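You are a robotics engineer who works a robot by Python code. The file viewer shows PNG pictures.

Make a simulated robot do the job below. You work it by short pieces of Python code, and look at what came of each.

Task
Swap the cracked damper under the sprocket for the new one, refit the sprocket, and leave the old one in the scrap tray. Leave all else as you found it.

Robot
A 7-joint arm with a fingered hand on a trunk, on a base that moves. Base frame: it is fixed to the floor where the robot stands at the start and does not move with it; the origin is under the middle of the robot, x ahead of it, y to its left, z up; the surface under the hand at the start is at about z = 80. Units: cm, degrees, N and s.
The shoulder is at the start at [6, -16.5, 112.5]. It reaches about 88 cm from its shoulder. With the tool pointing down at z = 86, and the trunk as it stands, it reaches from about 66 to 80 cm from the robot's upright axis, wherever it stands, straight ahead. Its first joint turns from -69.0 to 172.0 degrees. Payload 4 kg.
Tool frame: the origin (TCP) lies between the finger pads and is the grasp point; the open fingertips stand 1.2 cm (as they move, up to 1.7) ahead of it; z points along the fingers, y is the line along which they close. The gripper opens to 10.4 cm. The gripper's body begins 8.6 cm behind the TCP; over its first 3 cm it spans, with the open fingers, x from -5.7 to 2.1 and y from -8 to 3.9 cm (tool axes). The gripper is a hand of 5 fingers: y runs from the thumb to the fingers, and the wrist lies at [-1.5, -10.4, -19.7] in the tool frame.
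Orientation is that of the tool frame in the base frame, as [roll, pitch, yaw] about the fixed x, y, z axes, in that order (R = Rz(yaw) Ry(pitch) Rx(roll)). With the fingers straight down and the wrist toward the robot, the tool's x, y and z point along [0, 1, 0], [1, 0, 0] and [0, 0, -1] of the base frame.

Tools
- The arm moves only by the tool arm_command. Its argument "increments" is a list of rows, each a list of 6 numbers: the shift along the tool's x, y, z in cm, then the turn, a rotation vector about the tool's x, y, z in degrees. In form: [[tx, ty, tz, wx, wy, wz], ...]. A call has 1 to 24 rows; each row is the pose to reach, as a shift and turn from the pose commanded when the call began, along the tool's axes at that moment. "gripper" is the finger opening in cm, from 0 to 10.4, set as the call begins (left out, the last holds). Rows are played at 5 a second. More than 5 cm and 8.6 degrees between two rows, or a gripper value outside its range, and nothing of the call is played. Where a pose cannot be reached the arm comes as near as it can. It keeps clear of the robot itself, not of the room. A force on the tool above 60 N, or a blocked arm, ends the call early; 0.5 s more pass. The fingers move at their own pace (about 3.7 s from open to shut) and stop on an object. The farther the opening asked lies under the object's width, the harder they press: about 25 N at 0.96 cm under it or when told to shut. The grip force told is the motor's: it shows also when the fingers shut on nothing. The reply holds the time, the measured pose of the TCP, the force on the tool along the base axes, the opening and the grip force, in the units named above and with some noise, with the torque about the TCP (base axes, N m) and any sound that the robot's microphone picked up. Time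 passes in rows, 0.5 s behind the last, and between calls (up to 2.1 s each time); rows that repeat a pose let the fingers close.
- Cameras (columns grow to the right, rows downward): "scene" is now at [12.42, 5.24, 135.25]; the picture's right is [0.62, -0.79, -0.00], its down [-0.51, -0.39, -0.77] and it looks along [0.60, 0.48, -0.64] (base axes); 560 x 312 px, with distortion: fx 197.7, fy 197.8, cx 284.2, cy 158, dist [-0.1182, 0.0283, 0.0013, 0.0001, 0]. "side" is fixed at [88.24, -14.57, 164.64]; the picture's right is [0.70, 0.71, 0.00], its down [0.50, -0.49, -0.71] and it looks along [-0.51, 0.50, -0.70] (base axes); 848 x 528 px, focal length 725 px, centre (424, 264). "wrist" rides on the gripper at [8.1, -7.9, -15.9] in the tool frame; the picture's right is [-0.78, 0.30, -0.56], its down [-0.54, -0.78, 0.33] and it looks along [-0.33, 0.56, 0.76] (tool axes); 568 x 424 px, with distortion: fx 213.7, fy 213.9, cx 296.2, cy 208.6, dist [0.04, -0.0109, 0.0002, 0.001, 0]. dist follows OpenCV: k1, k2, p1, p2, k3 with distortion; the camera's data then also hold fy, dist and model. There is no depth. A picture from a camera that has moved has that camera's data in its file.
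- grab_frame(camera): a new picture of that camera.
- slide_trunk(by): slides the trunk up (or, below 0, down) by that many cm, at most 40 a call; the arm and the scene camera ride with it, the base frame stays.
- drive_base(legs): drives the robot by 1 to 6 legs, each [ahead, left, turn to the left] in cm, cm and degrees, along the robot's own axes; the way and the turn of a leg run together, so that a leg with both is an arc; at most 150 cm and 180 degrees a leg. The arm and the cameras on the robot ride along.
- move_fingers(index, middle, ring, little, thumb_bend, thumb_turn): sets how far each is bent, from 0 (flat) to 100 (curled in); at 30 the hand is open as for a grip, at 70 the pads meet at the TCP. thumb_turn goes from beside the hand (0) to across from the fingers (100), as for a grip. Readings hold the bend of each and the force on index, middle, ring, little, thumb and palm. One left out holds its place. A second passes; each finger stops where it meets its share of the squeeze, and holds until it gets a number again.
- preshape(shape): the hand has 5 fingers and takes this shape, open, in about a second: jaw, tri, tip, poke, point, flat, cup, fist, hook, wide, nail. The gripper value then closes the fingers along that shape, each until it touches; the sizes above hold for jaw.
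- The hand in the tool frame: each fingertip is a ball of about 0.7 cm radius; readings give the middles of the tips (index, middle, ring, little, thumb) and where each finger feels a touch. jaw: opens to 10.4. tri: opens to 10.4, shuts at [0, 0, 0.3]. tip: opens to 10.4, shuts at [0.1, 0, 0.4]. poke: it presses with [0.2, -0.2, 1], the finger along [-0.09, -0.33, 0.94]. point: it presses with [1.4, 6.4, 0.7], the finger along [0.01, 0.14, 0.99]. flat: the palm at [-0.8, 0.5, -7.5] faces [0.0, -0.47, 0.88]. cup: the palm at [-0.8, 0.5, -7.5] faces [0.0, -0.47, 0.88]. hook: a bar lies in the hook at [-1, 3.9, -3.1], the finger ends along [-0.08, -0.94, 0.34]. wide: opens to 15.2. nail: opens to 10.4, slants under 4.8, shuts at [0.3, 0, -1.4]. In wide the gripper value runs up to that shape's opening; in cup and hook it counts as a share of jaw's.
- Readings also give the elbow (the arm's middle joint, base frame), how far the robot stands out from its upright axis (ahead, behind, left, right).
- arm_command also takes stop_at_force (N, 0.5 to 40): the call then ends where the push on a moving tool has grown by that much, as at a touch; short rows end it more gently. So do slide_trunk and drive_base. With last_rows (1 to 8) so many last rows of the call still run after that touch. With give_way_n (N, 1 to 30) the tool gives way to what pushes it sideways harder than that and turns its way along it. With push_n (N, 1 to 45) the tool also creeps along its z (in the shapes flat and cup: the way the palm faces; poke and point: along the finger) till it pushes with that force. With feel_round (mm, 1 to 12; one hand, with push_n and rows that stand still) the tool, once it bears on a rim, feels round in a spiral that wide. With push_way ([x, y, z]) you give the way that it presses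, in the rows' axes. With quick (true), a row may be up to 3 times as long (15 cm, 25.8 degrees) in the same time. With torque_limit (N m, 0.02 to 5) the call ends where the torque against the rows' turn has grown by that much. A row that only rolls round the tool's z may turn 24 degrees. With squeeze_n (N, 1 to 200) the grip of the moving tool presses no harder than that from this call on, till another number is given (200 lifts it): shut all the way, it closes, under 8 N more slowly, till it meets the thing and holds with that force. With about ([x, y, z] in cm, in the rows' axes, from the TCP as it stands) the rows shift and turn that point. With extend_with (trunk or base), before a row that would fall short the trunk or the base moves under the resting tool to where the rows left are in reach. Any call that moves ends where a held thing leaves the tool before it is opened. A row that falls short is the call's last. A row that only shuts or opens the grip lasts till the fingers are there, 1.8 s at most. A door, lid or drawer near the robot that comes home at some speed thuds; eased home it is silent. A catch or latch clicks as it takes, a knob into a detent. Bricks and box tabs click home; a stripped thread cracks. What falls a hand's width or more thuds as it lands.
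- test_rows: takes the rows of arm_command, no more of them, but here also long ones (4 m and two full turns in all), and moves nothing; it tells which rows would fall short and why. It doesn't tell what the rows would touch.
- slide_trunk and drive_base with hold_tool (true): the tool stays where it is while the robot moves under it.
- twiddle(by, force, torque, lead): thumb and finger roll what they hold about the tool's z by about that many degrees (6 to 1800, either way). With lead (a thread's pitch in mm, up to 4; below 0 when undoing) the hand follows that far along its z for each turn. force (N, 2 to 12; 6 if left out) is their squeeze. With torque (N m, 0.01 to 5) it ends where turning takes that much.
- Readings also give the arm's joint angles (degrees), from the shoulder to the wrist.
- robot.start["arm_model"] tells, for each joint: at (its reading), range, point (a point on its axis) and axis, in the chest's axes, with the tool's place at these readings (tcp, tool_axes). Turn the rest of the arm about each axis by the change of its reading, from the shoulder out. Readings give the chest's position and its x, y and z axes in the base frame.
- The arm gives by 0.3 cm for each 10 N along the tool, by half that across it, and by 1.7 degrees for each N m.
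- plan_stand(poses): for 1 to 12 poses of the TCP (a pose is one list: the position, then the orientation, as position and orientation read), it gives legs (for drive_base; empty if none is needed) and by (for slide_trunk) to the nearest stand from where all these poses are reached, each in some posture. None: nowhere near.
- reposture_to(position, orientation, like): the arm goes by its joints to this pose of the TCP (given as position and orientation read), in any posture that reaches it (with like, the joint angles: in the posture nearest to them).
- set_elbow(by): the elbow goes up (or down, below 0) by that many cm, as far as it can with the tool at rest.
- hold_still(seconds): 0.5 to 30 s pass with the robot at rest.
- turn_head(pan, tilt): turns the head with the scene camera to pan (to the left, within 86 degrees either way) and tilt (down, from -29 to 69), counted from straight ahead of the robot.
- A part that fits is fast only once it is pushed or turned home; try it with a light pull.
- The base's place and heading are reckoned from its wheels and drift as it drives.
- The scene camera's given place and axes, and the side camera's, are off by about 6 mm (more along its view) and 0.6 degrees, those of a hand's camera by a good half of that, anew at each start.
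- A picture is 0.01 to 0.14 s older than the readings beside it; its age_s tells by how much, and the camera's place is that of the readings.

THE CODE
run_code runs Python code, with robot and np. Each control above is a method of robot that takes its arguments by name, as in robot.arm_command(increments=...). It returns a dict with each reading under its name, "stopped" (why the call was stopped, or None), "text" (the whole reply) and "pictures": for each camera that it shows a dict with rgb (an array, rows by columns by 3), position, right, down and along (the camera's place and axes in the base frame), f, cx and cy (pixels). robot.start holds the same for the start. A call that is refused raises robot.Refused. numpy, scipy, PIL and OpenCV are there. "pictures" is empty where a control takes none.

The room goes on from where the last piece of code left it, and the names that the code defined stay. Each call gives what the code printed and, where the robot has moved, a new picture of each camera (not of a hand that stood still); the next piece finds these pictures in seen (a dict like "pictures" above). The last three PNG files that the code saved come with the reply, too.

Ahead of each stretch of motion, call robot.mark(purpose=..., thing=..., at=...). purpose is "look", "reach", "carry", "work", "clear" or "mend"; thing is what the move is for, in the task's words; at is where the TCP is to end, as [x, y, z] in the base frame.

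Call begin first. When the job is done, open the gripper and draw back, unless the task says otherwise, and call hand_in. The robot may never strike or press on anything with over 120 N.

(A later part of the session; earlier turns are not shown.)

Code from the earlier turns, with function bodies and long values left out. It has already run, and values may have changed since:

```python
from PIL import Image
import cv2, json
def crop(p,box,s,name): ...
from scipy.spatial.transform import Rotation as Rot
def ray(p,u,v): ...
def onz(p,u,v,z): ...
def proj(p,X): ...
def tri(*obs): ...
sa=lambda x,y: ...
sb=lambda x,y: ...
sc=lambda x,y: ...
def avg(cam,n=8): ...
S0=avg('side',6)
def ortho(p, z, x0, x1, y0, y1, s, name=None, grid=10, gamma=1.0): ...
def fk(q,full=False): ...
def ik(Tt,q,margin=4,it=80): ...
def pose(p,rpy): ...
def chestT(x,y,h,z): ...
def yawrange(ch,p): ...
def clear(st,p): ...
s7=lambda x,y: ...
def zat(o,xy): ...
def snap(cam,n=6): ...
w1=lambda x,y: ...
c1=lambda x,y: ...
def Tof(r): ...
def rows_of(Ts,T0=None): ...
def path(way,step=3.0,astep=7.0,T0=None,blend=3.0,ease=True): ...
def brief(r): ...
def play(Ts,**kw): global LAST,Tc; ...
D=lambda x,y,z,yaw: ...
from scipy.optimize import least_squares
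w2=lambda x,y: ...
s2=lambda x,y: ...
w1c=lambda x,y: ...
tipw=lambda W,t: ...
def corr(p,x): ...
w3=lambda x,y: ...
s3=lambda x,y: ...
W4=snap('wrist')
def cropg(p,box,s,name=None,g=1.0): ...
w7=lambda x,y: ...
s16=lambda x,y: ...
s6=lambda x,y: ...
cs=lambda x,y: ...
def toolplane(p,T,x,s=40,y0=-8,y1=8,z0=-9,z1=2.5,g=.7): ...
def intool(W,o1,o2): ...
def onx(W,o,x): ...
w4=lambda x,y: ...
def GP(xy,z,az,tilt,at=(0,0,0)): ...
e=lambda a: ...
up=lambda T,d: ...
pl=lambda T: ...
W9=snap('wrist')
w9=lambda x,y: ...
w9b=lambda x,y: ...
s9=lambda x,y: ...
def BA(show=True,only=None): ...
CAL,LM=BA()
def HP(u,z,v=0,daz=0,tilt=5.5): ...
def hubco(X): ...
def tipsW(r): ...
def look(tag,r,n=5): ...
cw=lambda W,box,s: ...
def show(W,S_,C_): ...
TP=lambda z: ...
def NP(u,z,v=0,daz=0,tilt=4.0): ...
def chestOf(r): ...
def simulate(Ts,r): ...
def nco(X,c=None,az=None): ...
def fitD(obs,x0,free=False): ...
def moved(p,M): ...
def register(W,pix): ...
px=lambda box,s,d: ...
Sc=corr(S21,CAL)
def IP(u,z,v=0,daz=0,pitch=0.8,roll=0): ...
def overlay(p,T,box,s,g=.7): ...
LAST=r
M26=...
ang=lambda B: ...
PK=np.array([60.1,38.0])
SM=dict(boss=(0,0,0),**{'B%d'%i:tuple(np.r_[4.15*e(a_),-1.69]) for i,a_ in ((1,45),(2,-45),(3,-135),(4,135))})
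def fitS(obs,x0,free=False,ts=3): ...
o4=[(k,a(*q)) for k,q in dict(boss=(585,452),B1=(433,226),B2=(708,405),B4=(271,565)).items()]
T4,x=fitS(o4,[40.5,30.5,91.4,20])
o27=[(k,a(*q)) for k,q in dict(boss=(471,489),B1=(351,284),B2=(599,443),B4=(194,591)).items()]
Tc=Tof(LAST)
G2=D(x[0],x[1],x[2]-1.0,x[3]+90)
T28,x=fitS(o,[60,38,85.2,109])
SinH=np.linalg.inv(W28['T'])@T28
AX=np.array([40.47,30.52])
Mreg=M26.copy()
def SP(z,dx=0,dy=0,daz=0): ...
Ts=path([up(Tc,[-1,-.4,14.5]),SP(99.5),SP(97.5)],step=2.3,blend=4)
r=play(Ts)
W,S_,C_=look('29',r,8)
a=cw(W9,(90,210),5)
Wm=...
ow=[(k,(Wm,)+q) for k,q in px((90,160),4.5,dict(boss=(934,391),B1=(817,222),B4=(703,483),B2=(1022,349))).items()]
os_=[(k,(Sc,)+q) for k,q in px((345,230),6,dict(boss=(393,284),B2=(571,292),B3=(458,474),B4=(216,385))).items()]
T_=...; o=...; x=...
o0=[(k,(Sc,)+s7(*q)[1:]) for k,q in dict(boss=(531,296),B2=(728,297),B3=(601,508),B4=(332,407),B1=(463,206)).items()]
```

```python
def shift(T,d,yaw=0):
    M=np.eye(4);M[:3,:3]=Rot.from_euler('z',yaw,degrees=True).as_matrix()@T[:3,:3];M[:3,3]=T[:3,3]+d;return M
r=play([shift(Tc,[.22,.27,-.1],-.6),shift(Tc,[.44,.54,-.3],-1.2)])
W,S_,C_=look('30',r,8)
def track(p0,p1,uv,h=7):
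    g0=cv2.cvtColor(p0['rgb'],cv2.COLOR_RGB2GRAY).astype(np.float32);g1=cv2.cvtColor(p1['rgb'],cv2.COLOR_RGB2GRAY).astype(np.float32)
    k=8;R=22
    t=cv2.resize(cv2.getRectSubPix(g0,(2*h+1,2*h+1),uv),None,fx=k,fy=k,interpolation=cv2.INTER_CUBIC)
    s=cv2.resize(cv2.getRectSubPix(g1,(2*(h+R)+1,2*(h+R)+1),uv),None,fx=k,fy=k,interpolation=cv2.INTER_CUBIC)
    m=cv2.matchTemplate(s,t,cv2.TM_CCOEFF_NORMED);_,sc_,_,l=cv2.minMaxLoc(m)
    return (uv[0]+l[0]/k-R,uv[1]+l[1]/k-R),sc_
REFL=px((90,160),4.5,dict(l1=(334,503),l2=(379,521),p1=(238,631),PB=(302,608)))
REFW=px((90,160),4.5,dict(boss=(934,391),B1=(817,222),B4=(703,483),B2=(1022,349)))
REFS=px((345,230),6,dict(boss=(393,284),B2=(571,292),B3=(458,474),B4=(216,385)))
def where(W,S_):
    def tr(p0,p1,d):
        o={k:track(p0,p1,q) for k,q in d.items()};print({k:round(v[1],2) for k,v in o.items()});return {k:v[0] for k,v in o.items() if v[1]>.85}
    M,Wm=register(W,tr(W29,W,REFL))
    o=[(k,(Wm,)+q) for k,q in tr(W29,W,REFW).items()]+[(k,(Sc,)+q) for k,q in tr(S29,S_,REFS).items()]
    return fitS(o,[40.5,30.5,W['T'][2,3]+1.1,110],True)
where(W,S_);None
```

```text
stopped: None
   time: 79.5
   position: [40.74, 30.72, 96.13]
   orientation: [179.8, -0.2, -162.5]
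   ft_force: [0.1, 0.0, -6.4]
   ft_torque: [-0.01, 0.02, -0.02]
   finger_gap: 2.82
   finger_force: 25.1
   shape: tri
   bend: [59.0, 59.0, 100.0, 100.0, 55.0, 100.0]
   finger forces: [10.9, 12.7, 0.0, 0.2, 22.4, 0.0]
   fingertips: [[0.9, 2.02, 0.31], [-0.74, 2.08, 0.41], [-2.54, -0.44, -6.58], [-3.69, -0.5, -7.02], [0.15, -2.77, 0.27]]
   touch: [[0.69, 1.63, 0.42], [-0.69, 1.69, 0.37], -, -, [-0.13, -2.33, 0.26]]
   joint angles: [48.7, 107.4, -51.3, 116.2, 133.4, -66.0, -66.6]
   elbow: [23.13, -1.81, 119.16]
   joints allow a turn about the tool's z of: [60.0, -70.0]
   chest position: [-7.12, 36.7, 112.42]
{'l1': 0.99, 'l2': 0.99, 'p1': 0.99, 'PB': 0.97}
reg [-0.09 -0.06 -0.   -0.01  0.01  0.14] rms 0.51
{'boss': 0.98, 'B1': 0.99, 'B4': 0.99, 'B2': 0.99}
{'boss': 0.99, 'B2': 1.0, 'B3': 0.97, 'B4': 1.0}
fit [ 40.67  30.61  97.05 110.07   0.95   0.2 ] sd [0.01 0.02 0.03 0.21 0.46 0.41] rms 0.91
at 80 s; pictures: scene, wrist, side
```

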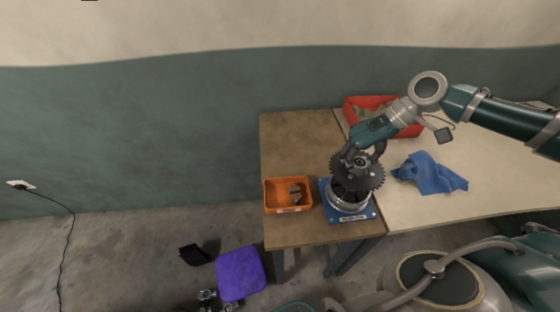

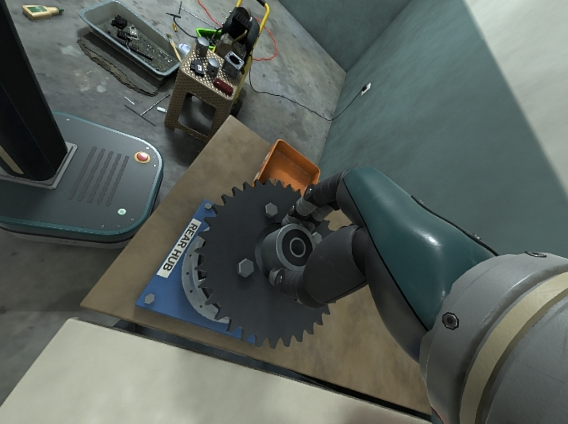

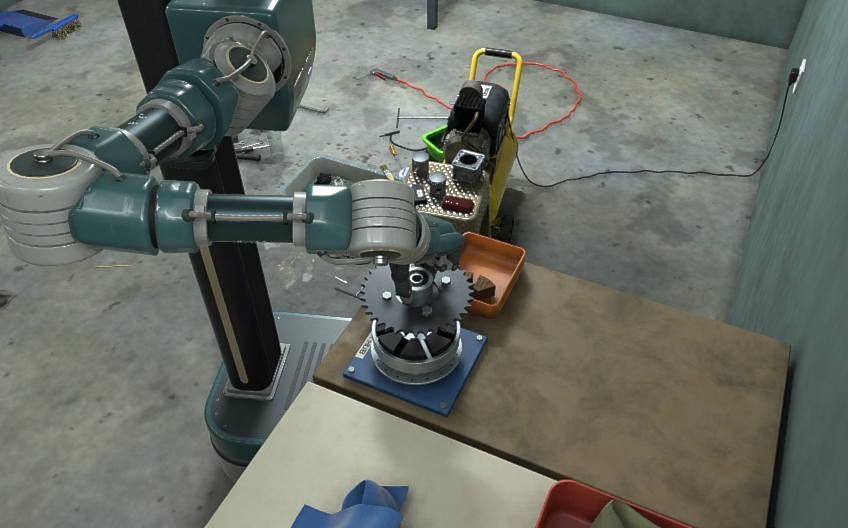

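```python
r=play([shift(Tc,[-.12,-.05,-d]) for d in (.3,.6,.9,1.2,1.5,1.8,2.1,2.5,2.9,3.3,3.7)],stop_at_force=5)
W,S_,C_=look('31',r,6)
cropg(W,(90,160,370,410),4,'a.png',.8)
Image.fromarray(np.hstack([cropg(S_,(345,230,495,400),6,None,.7),cropg(C_,(305,125,390,227),10,None,.7)])).save('b.png')
where(W,S_);None
```

```text
stopped: None
   time: 82.1
   position: [40.59, 30.65, 92.35]
   orientation: [179.8, -0.2, -162.5]
   ft_force: [-2.3, -0.6, -6.4]
   ft_torque: [0.0, -0.02, -0.02]
   finger_gap: 2.82
   finger_force: 25.2
   shape: tri
   bend: [59.0, 59.0, 100.0, 100.0, 55.0, 100.0]
   finger forces: [11.3, 12.7, 0.1, 0.0, 22.3, 0.1]
   fingertips: [[0.9, 2.02, 0.31], [-0.74, 2.08, 0.41], [-2.54, -0.44, -6.58], [-3.69, -0.5, -7.02], [0.15, -2.77, 0.27]]
   touch: [[0.77, 1.65, 0.31], [-0.66, 1.77, 0.42], -, -, [0.0, -2.26, 0.33]]
   joint angles: [47.1, 106.8, -56.5, 116.6, 132.1, -60.8, -70.1]
   elbow: [23.42, -1.71, 118.61]
   joints allow a turn about the tool's z of: [50.0, -80.0]
   chest position: [-7.19, 36.68, 112.43]
{'l1': 0.98, 'l2': 1.0, 'p1': 0.99, 'PB': 0.89}
reg [-0.14 -0.05 -0.02 -0.    0.    0.09] rms 0.56
{'boss': 0.97, 'B1': 0.99, 'B4': 0.98, 'B2': 0.99}
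{'boss': 0.98, 'B2': 0.95, 'B3': 0.94, 'B4': 1.0}
fit [ 40.53  30.57  93.37 109.87   1.42  -0.51] sd [0.01 0.02 0.03 0.21 0.47 0.42] rms 0.79
at 82 s; pictures: scene, wrist, side, a.png, b.png
```

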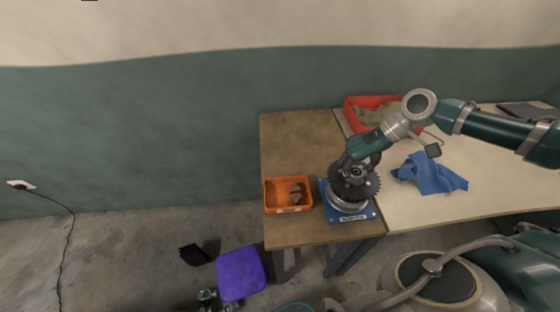

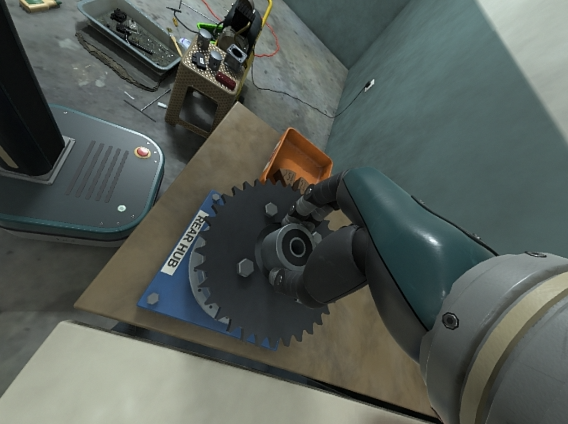

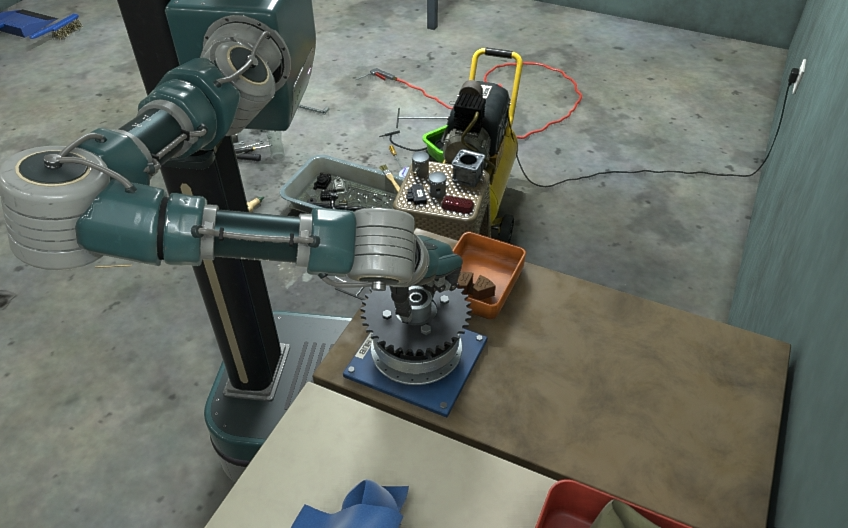

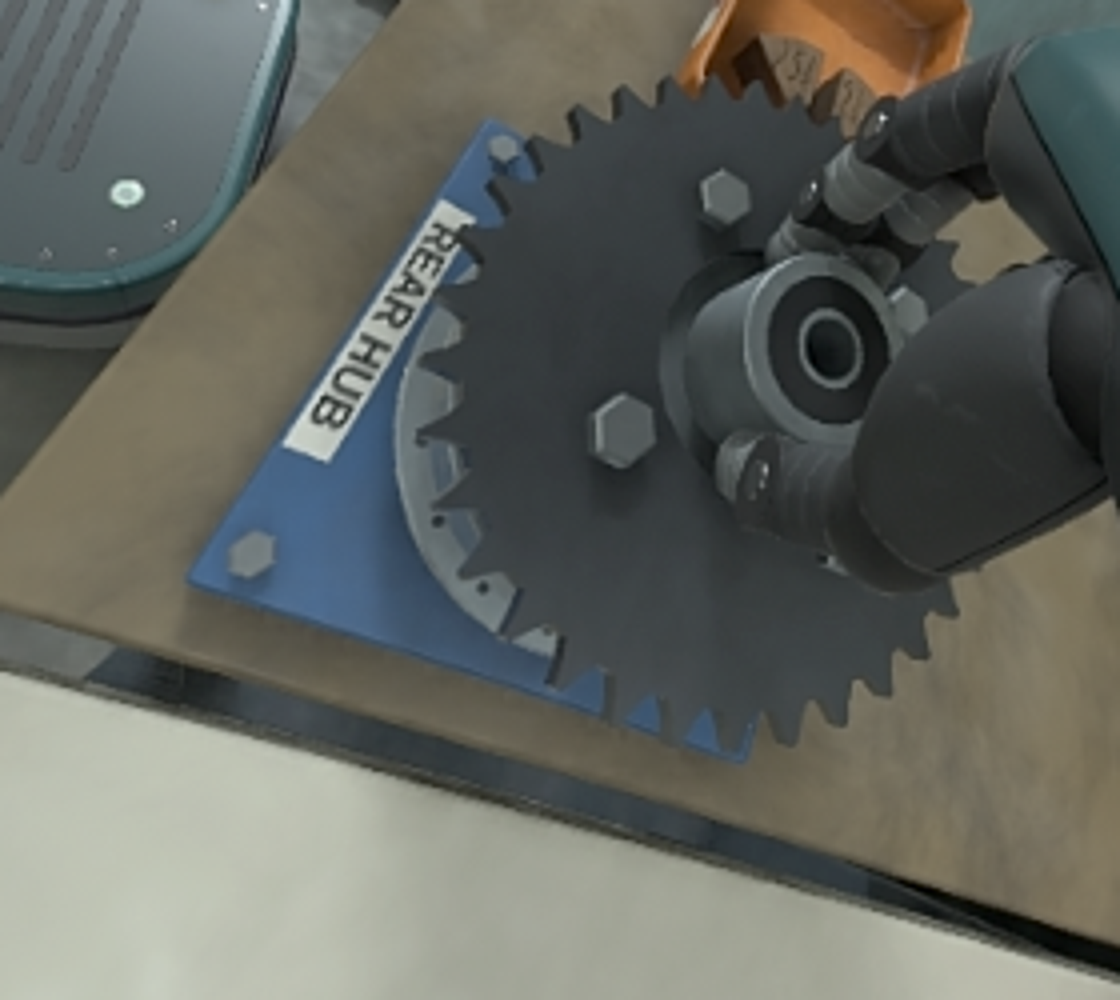

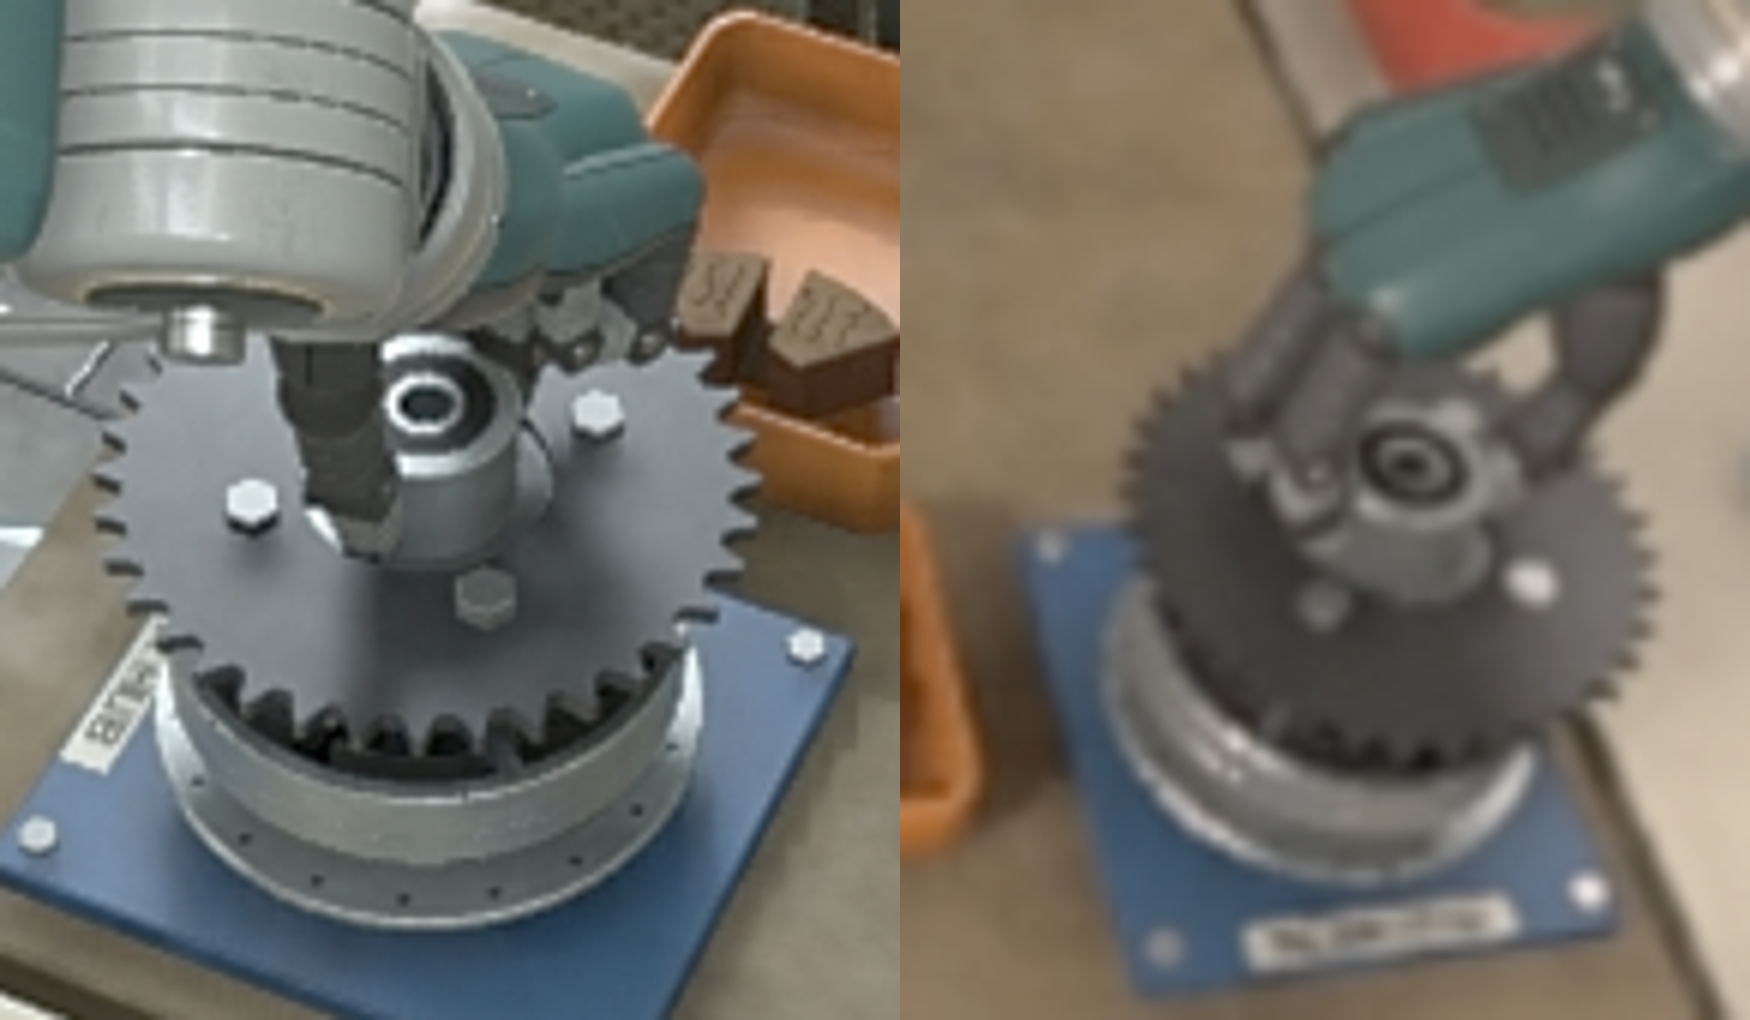

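```python
robot.mark(purpose="work",thing="sprocket",at=[40.55,30.62,90.3])
r=play([shift(Tc,[-.05,-.03,-d],.1) for d in (.25,.45,.65,.85,1.1,1.35,1.6,1.8,2.0,2.15,2.3,2.45,2.6,2.75)],stop_at_force=14)
W,S_,C_=look('32',r,6)
cropg(W,(90,160,370,410),4,'a.png',.8)
Image.fromarray(np.hstack([cropg(S_,(345,250,495,400),6,None,.7),cropg(S0,(345,250,495,400),6,None,.7)])).save('b.png')
for k,o in o0: print(k,np.round(np.array(track(S0,S_,o[1:],5)[0])-o[1:],2),round(track(S0,S_,o[1:],5)[1],2))
```

```text
stopped: stopped in row 14: the force on the tool changed by as much as was asked; the commanded pose now lies on the row's line, as far along as the tool got
   time: 85.7
   position: [40.53, 30.65, 90.23]
   orientation: [179.9, -0.3, -162.4]
   ft_force: [-1.3, -0.6, -2.9]
   ft_torque: [-0.02, -0.01, 0.03]
   finger_gap: 2.86
   finger_force: 25.1
   shape: tri
   bend: [59.0, 60.0, 100.0, 100.0, 55.0, 100.0]
   finger forces: [11.3, 12.7, 0.0, 0.0, 23.6, 0.1]
   fingertips: [[0.89, 2.03, 0.36], [-0.74, 2.08, 0.41], [-2.54, -0.44, -6.58], [-3.69, -0.5, -7.02], [0.15, -2.77, 0.27]]
   touch: [[0.86, 1.61, 0.36], [-0.67, 1.71, 0.41], -, -, [0.04, -2.33, 0.33]]
   joint angles: [46.1, 106.0, -58.9, 116.6, 131.1, -58.1, -71.6]
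   elbow: [23.88, -1.32, 118.14]
   joints allow a turn about the tool's z of: [50.0, -150.0]
   chest position: [-7.19, 36.74, 112.32]
   stopped in row 14: the force on the tool changed by as much as was asked; the commanded pose now lies on the row's line, as far along as the tool got
boss [0.38 0.25] 0.77
B2 [0.5  0.62] 0.98
B3 [-0.5  1. ] 0.87
B4 [0. 0.] 0.99
B1 [6.5  4.38] 0.65
at 86 s; pictures: scene, wrist, side, a.png, b.png
```

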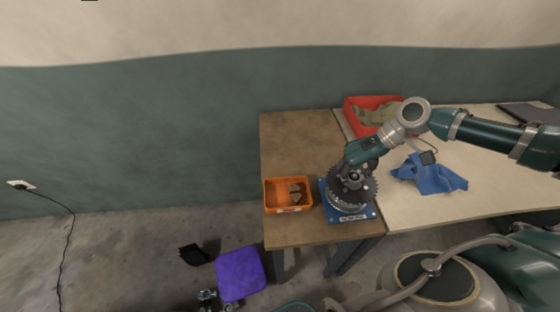

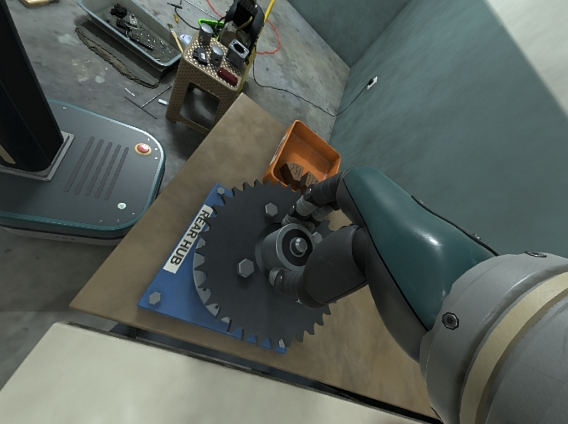

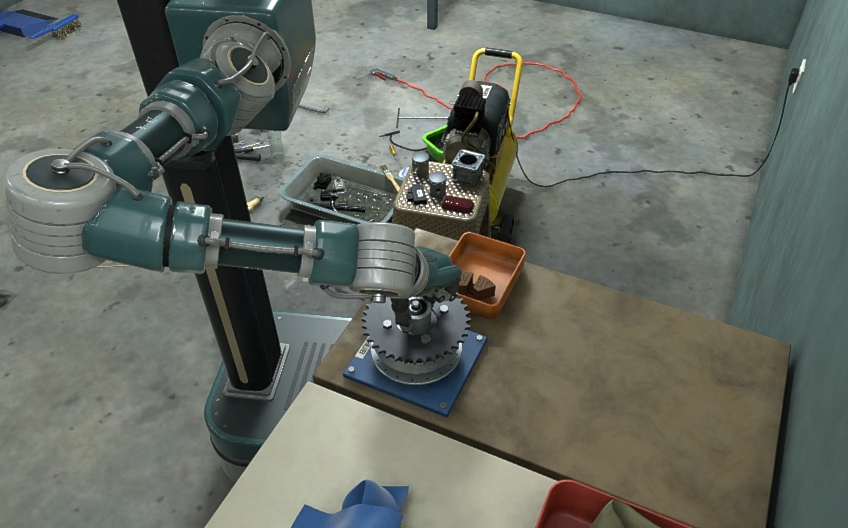

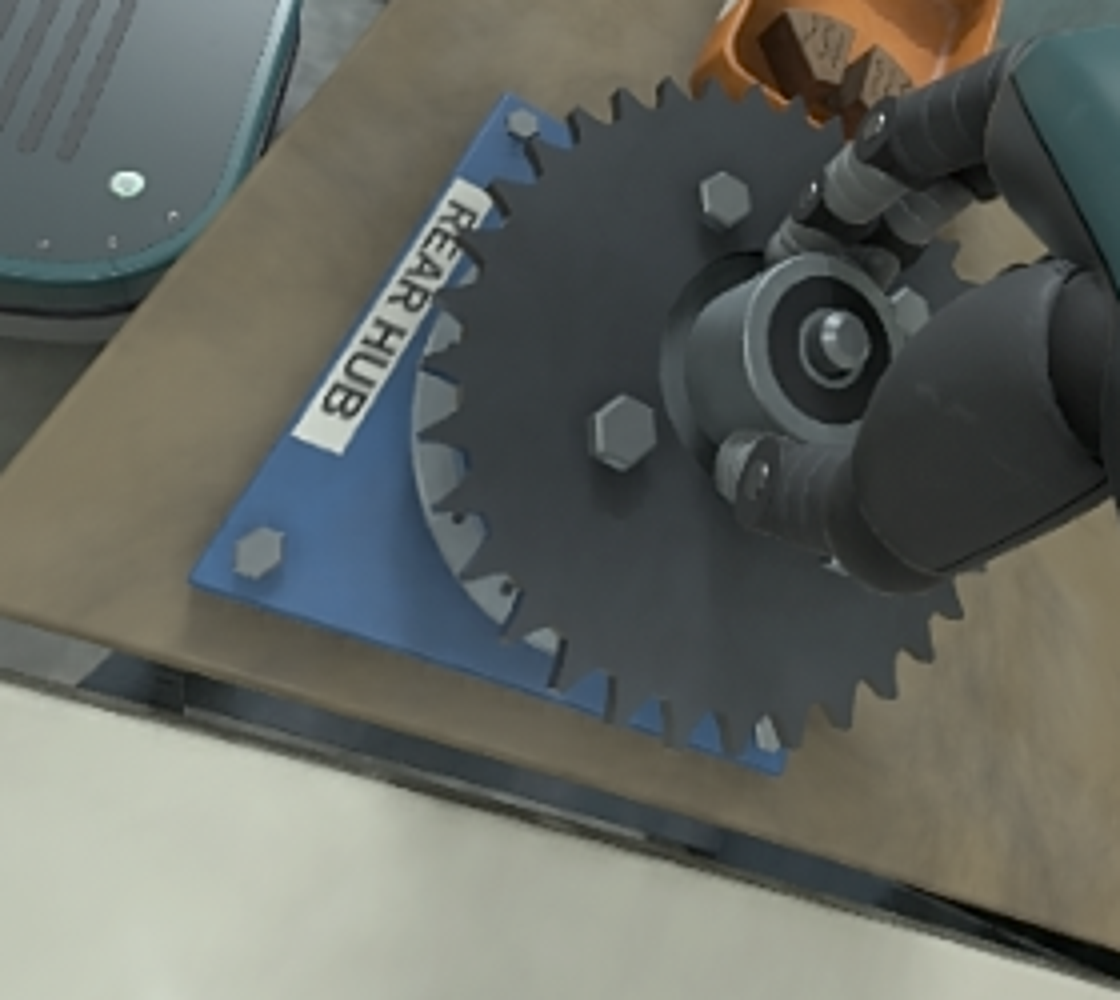

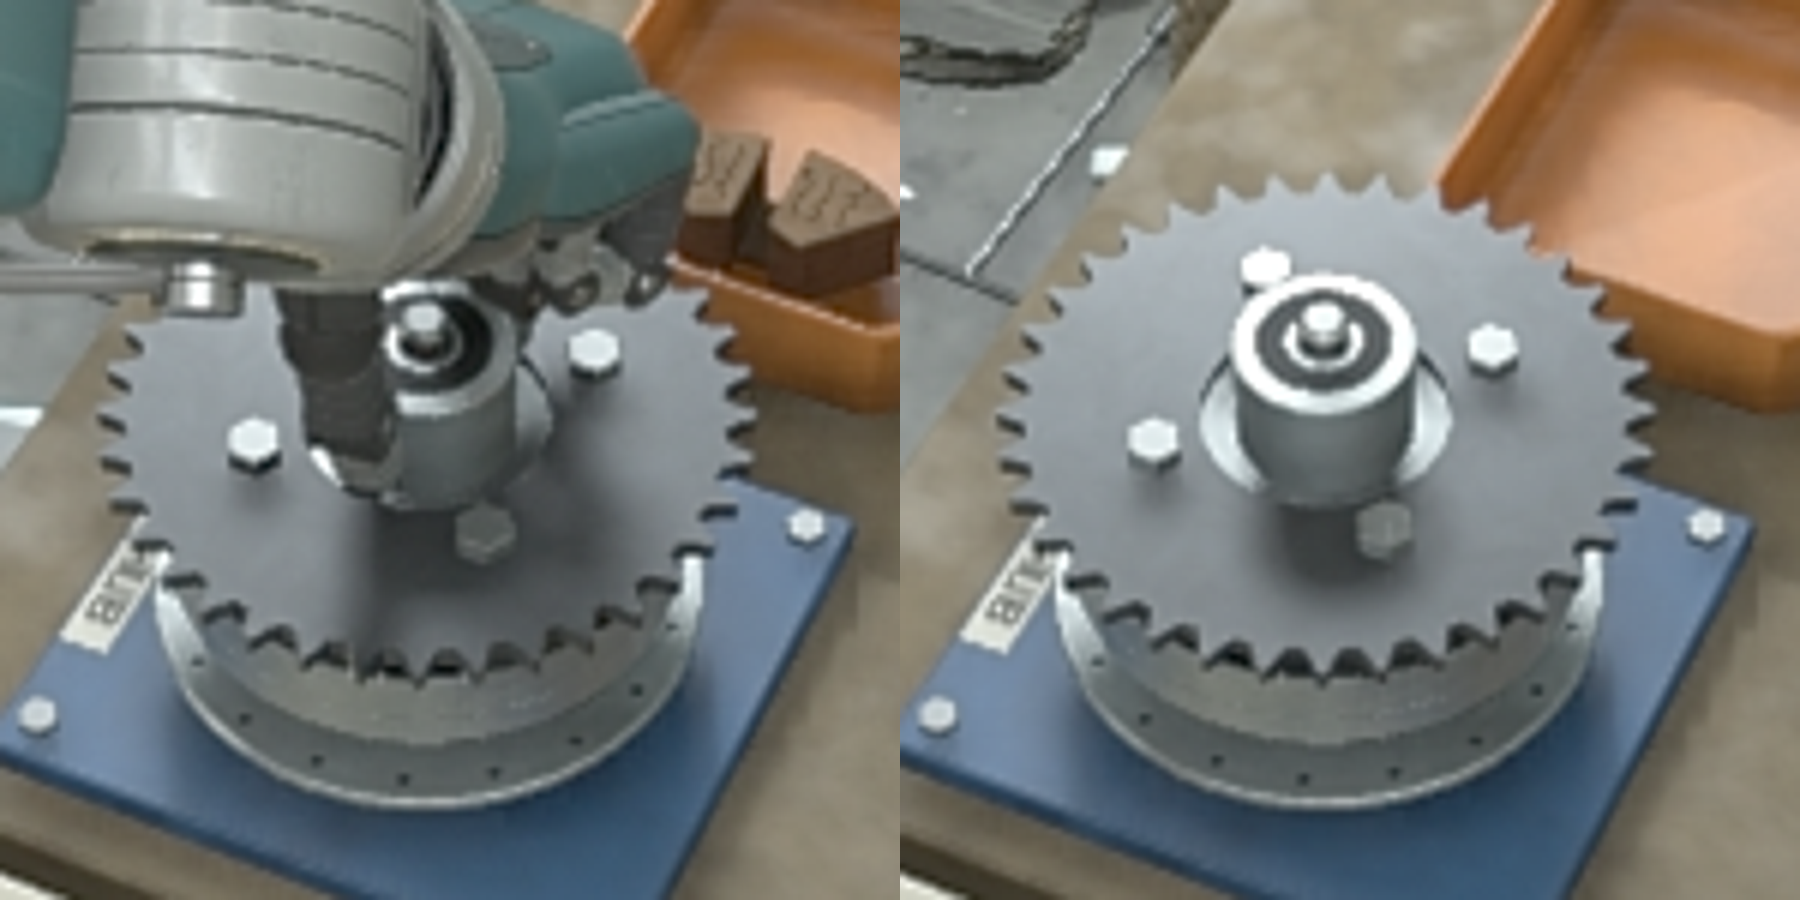

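```python
Tend=shift(Tc,[2.5,-9,16])
robot.mark(purpose="clear",thing="sprocket",at=[float(v) for v in Tend[:3,3]])
print(robot.test_rows(increments=rows_of([up(Tc,7),Tend]))['text'])
r=play([up(Tc,0),up(Tc,0),up(Tc,0),up(Tc,.05)],gripper=6.2)
if r['finger_gap']>5.3 and max(r['finger forces'])<3:
    r=play(path([up(Tc,7),Tend],step=2.8),gripper=8.0)
W,S_,C_=look('33',r,6)
cropg(W,(90,110,370,360),4,'a.png',.8)
Image.fromarray(np.hstack([cropg(S_,(345,220,535,420),4.5,None,.7),cropg(S0,(345,220,535,420),4.5,None,.7)])).save('b.png')
cropg(C_,(250,90,480,260),5,'c.png',.8)
for k,o in o0: print(k,np.round(np.array(track(S0,S_,o[1:],5)[0])-o[1:],2),round(track(S0,S_,o[1:],5)[1],2))
```

```text
every row is in reach
fingertips at the last pose, as now bent (base frame): [[41.5, 23.3, 105.8], [43.1, 23.9, 105.8], [45.5, 22.1, 112.8], [46.7, 22.4, 113.2], [43.8, 19.0, 105.9]]
stopped: None
   time: 88.0
   position: [40.53, 30.68, 90.2]
   orientation: [179.8, -0.2, -162.4]
   ft_force: [0.0, 0.3, -0.2]
   ft_torque: [0.02, 0.04, 0.01]
   finger_gap: 6.33
   finger_force: 0.2
   shape: tri
   bend: [46.0, 46.0, 95.0, 96.0, 46.0, 100.0]
   finger forces: [0.1, 0.2, 0.0, 0.2, 0.1, 0.0]
   fingertips: [[0.85, 3.77, 0.41], [-0.82, 3.89, 0.41], [-2.46, -0.75, -5.66], [-3.73, -0.79, -6.23], [-0.11, -3.98, 0.28]]
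   joint angles: [46.1, 106.0, -59.0, 116.5, 131.2, -58.0, -71.8]
   elbow: [23.93, -1.59, 118.56]
   joints allow a turn about the tool's z of: [50.0, -150.0]
   chest position: [-7.2, 36.76, 112.33]
stopped: None
   time: 90.8
   position: [43.04, 21.69, 106.3]
   orientation: [179.8, -0.2, -162.4]
   ft_force: [-0.7, 0.3, 0.4]
   ft_torque: [0.05, -0.01, -0.01]
   finger_gap: 8.12
   finger_force: 0.0
   shape: tri
   bend: [39.0, 40.0, 95.0, 96.0, 39.0, 99.0]
   finger forces: [0.1, 0.1, 0.0, 0.0, 0.0, 0.0]
   fingertips: [[0.8, 4.68, 0.32], [-0.76, 4.58, 0.38], [-2.46, -0.75, -5.66], [-3.73, -0.79, -6.23], [0.03, -4.76, 0.31]]
   joint angles: [53.8, 113.5, -44.2, 101.3, 141.4, -88.2, -72.9]
   elbow: [19.8, -3.03, 120.81]
   joints allow a turn about the tool's z of: [250.0, -110.0]
   chest position: [-7.2, 36.72, 112.33]
boss [0.12 0.25] 0.96
B2 [0.5  0.62] 0.99
B3 [-0.25  0.38] 0.98
B4 [0.12 0.  ] 0.99
B1 [0.75 0.12] 0.98
at 91 s; pictures: scene, wrist, side, a.png, b.png, c.png
```

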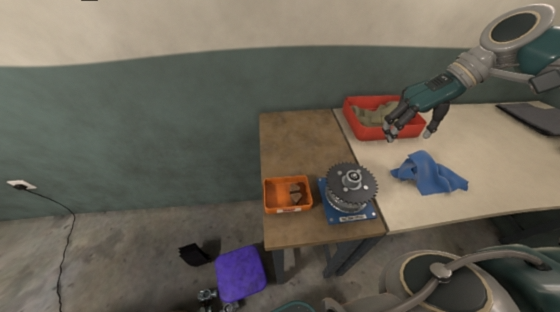

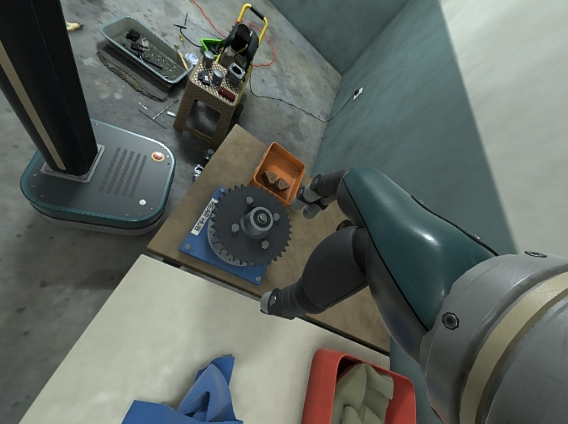

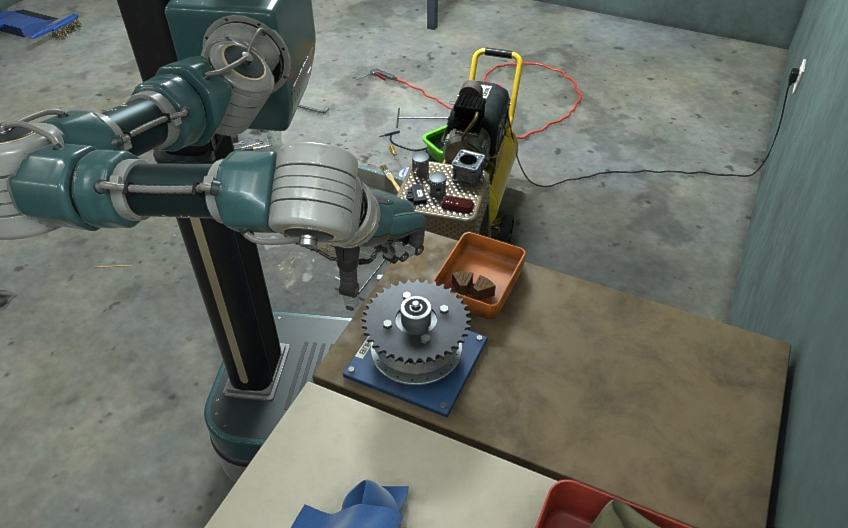

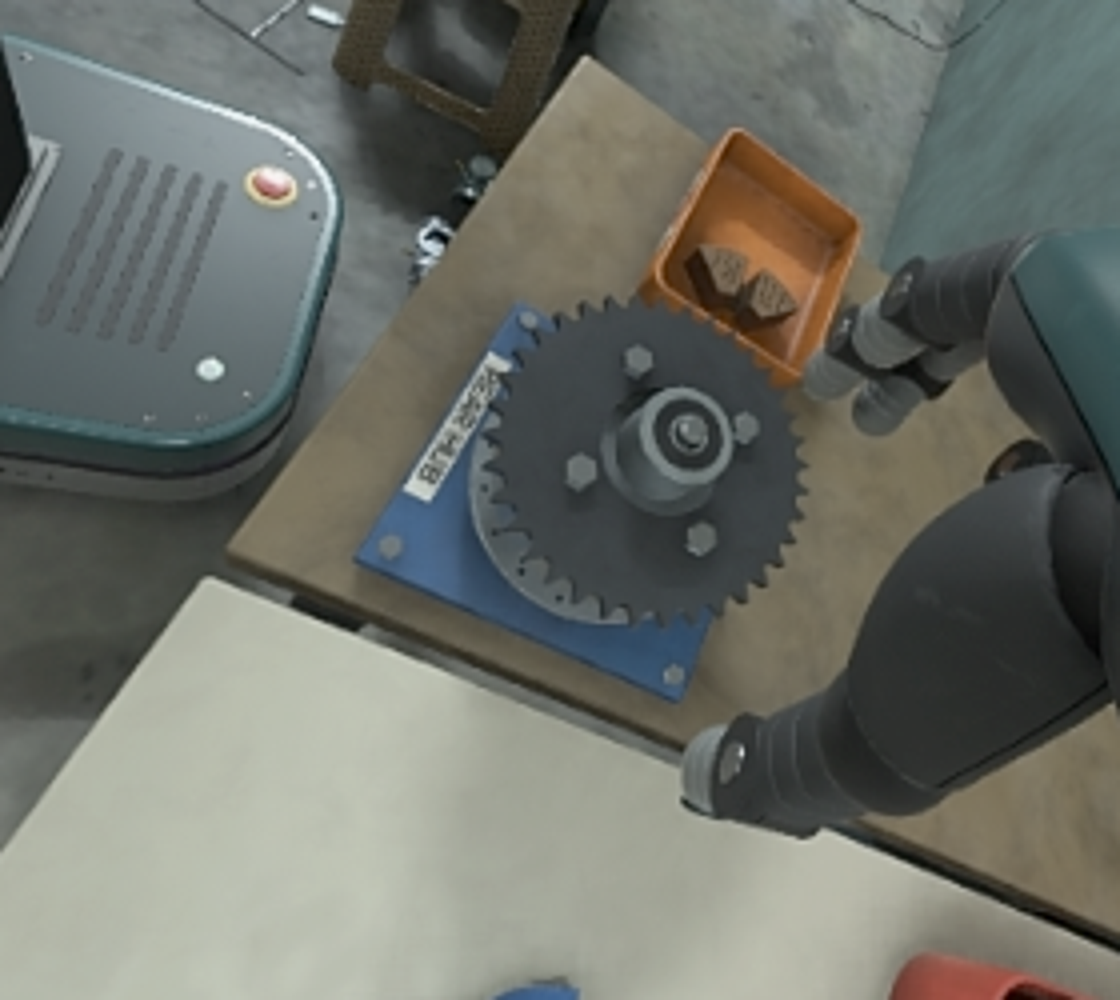

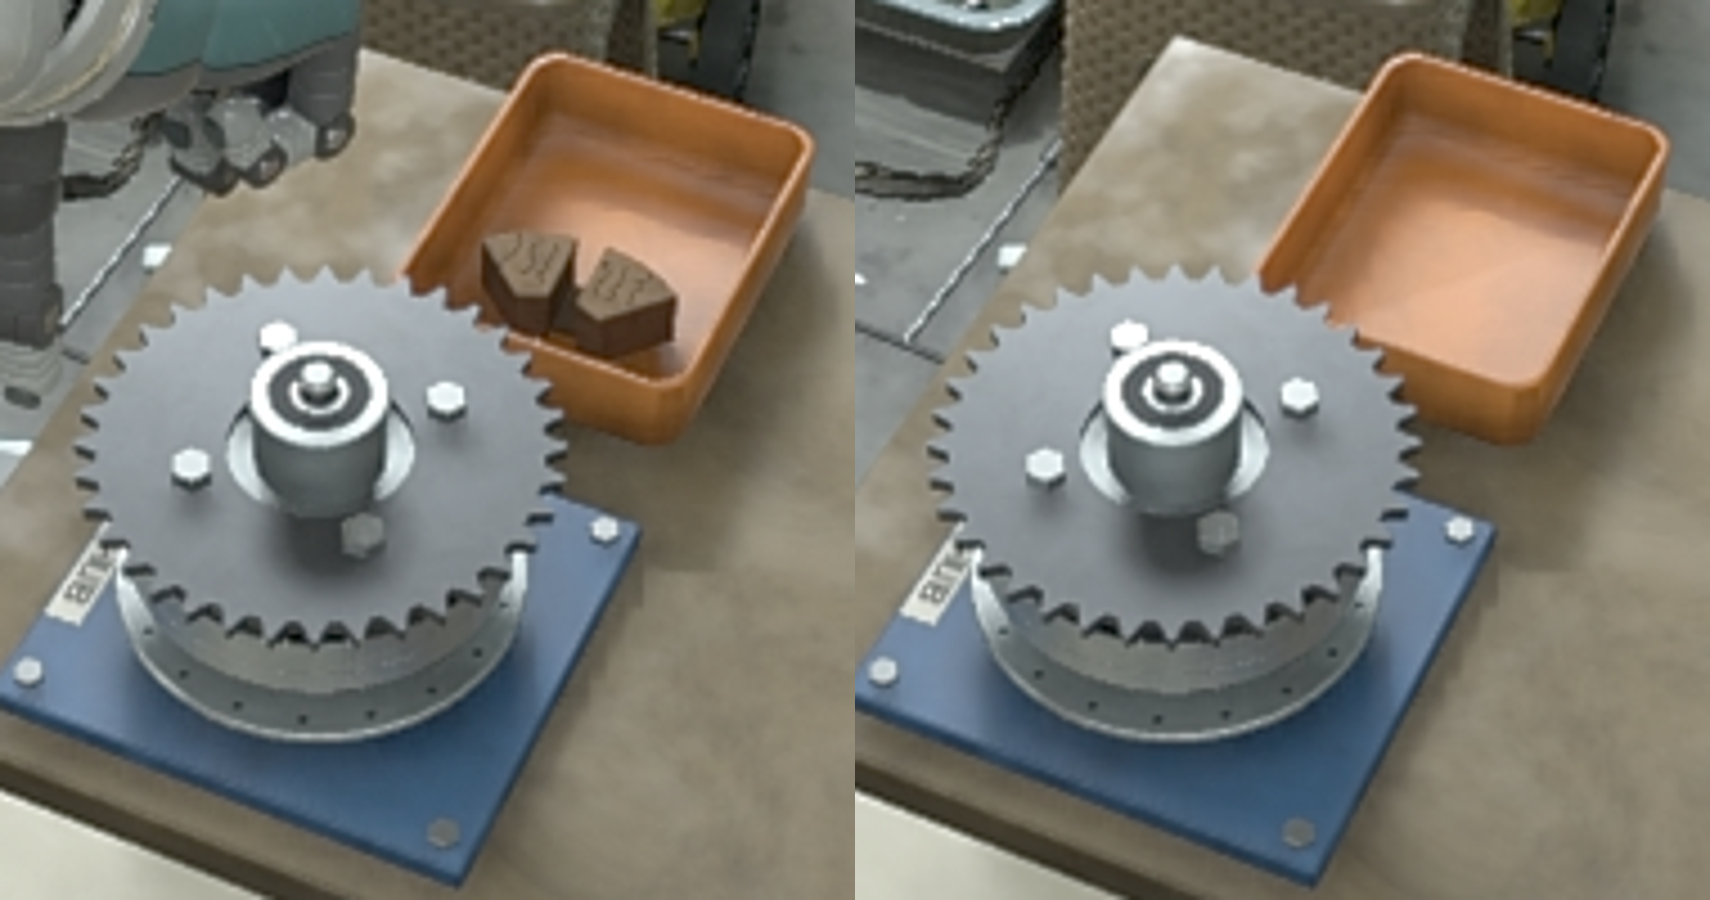

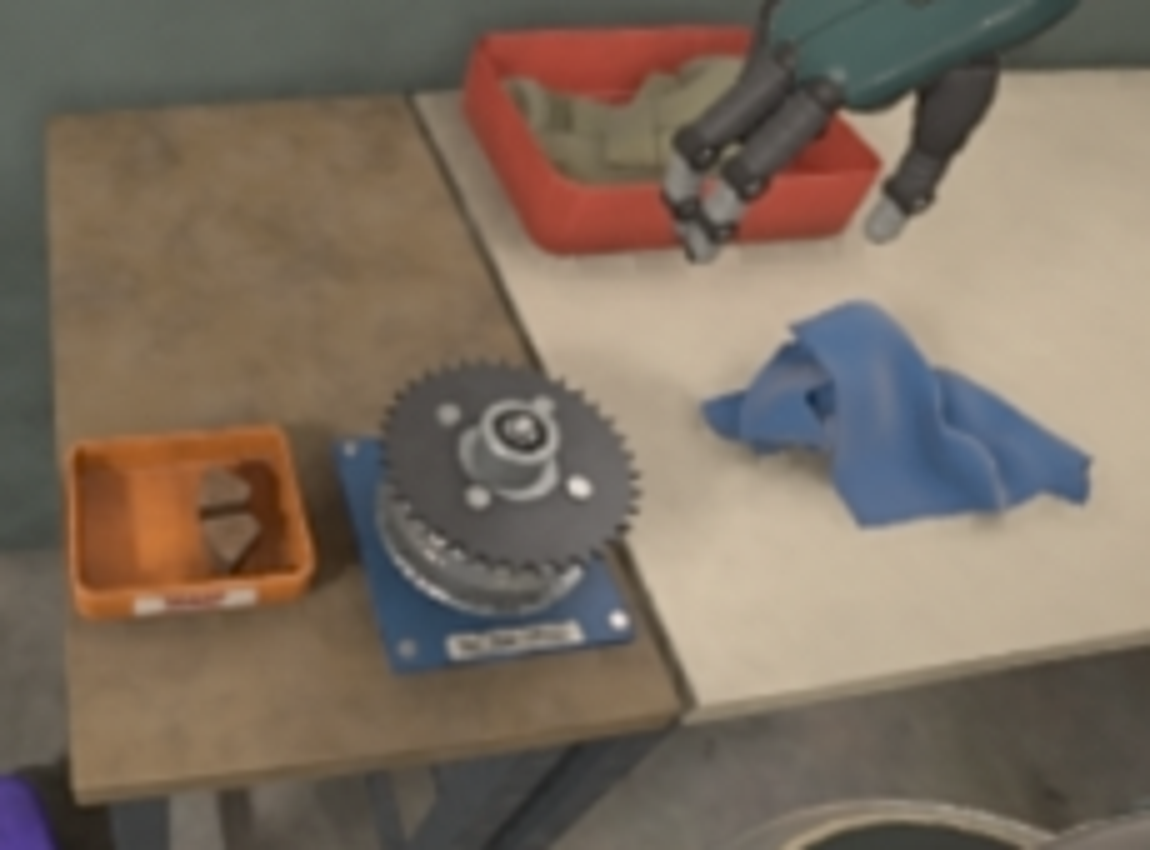

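Request:
hand_in()

```text
Handed in.
```

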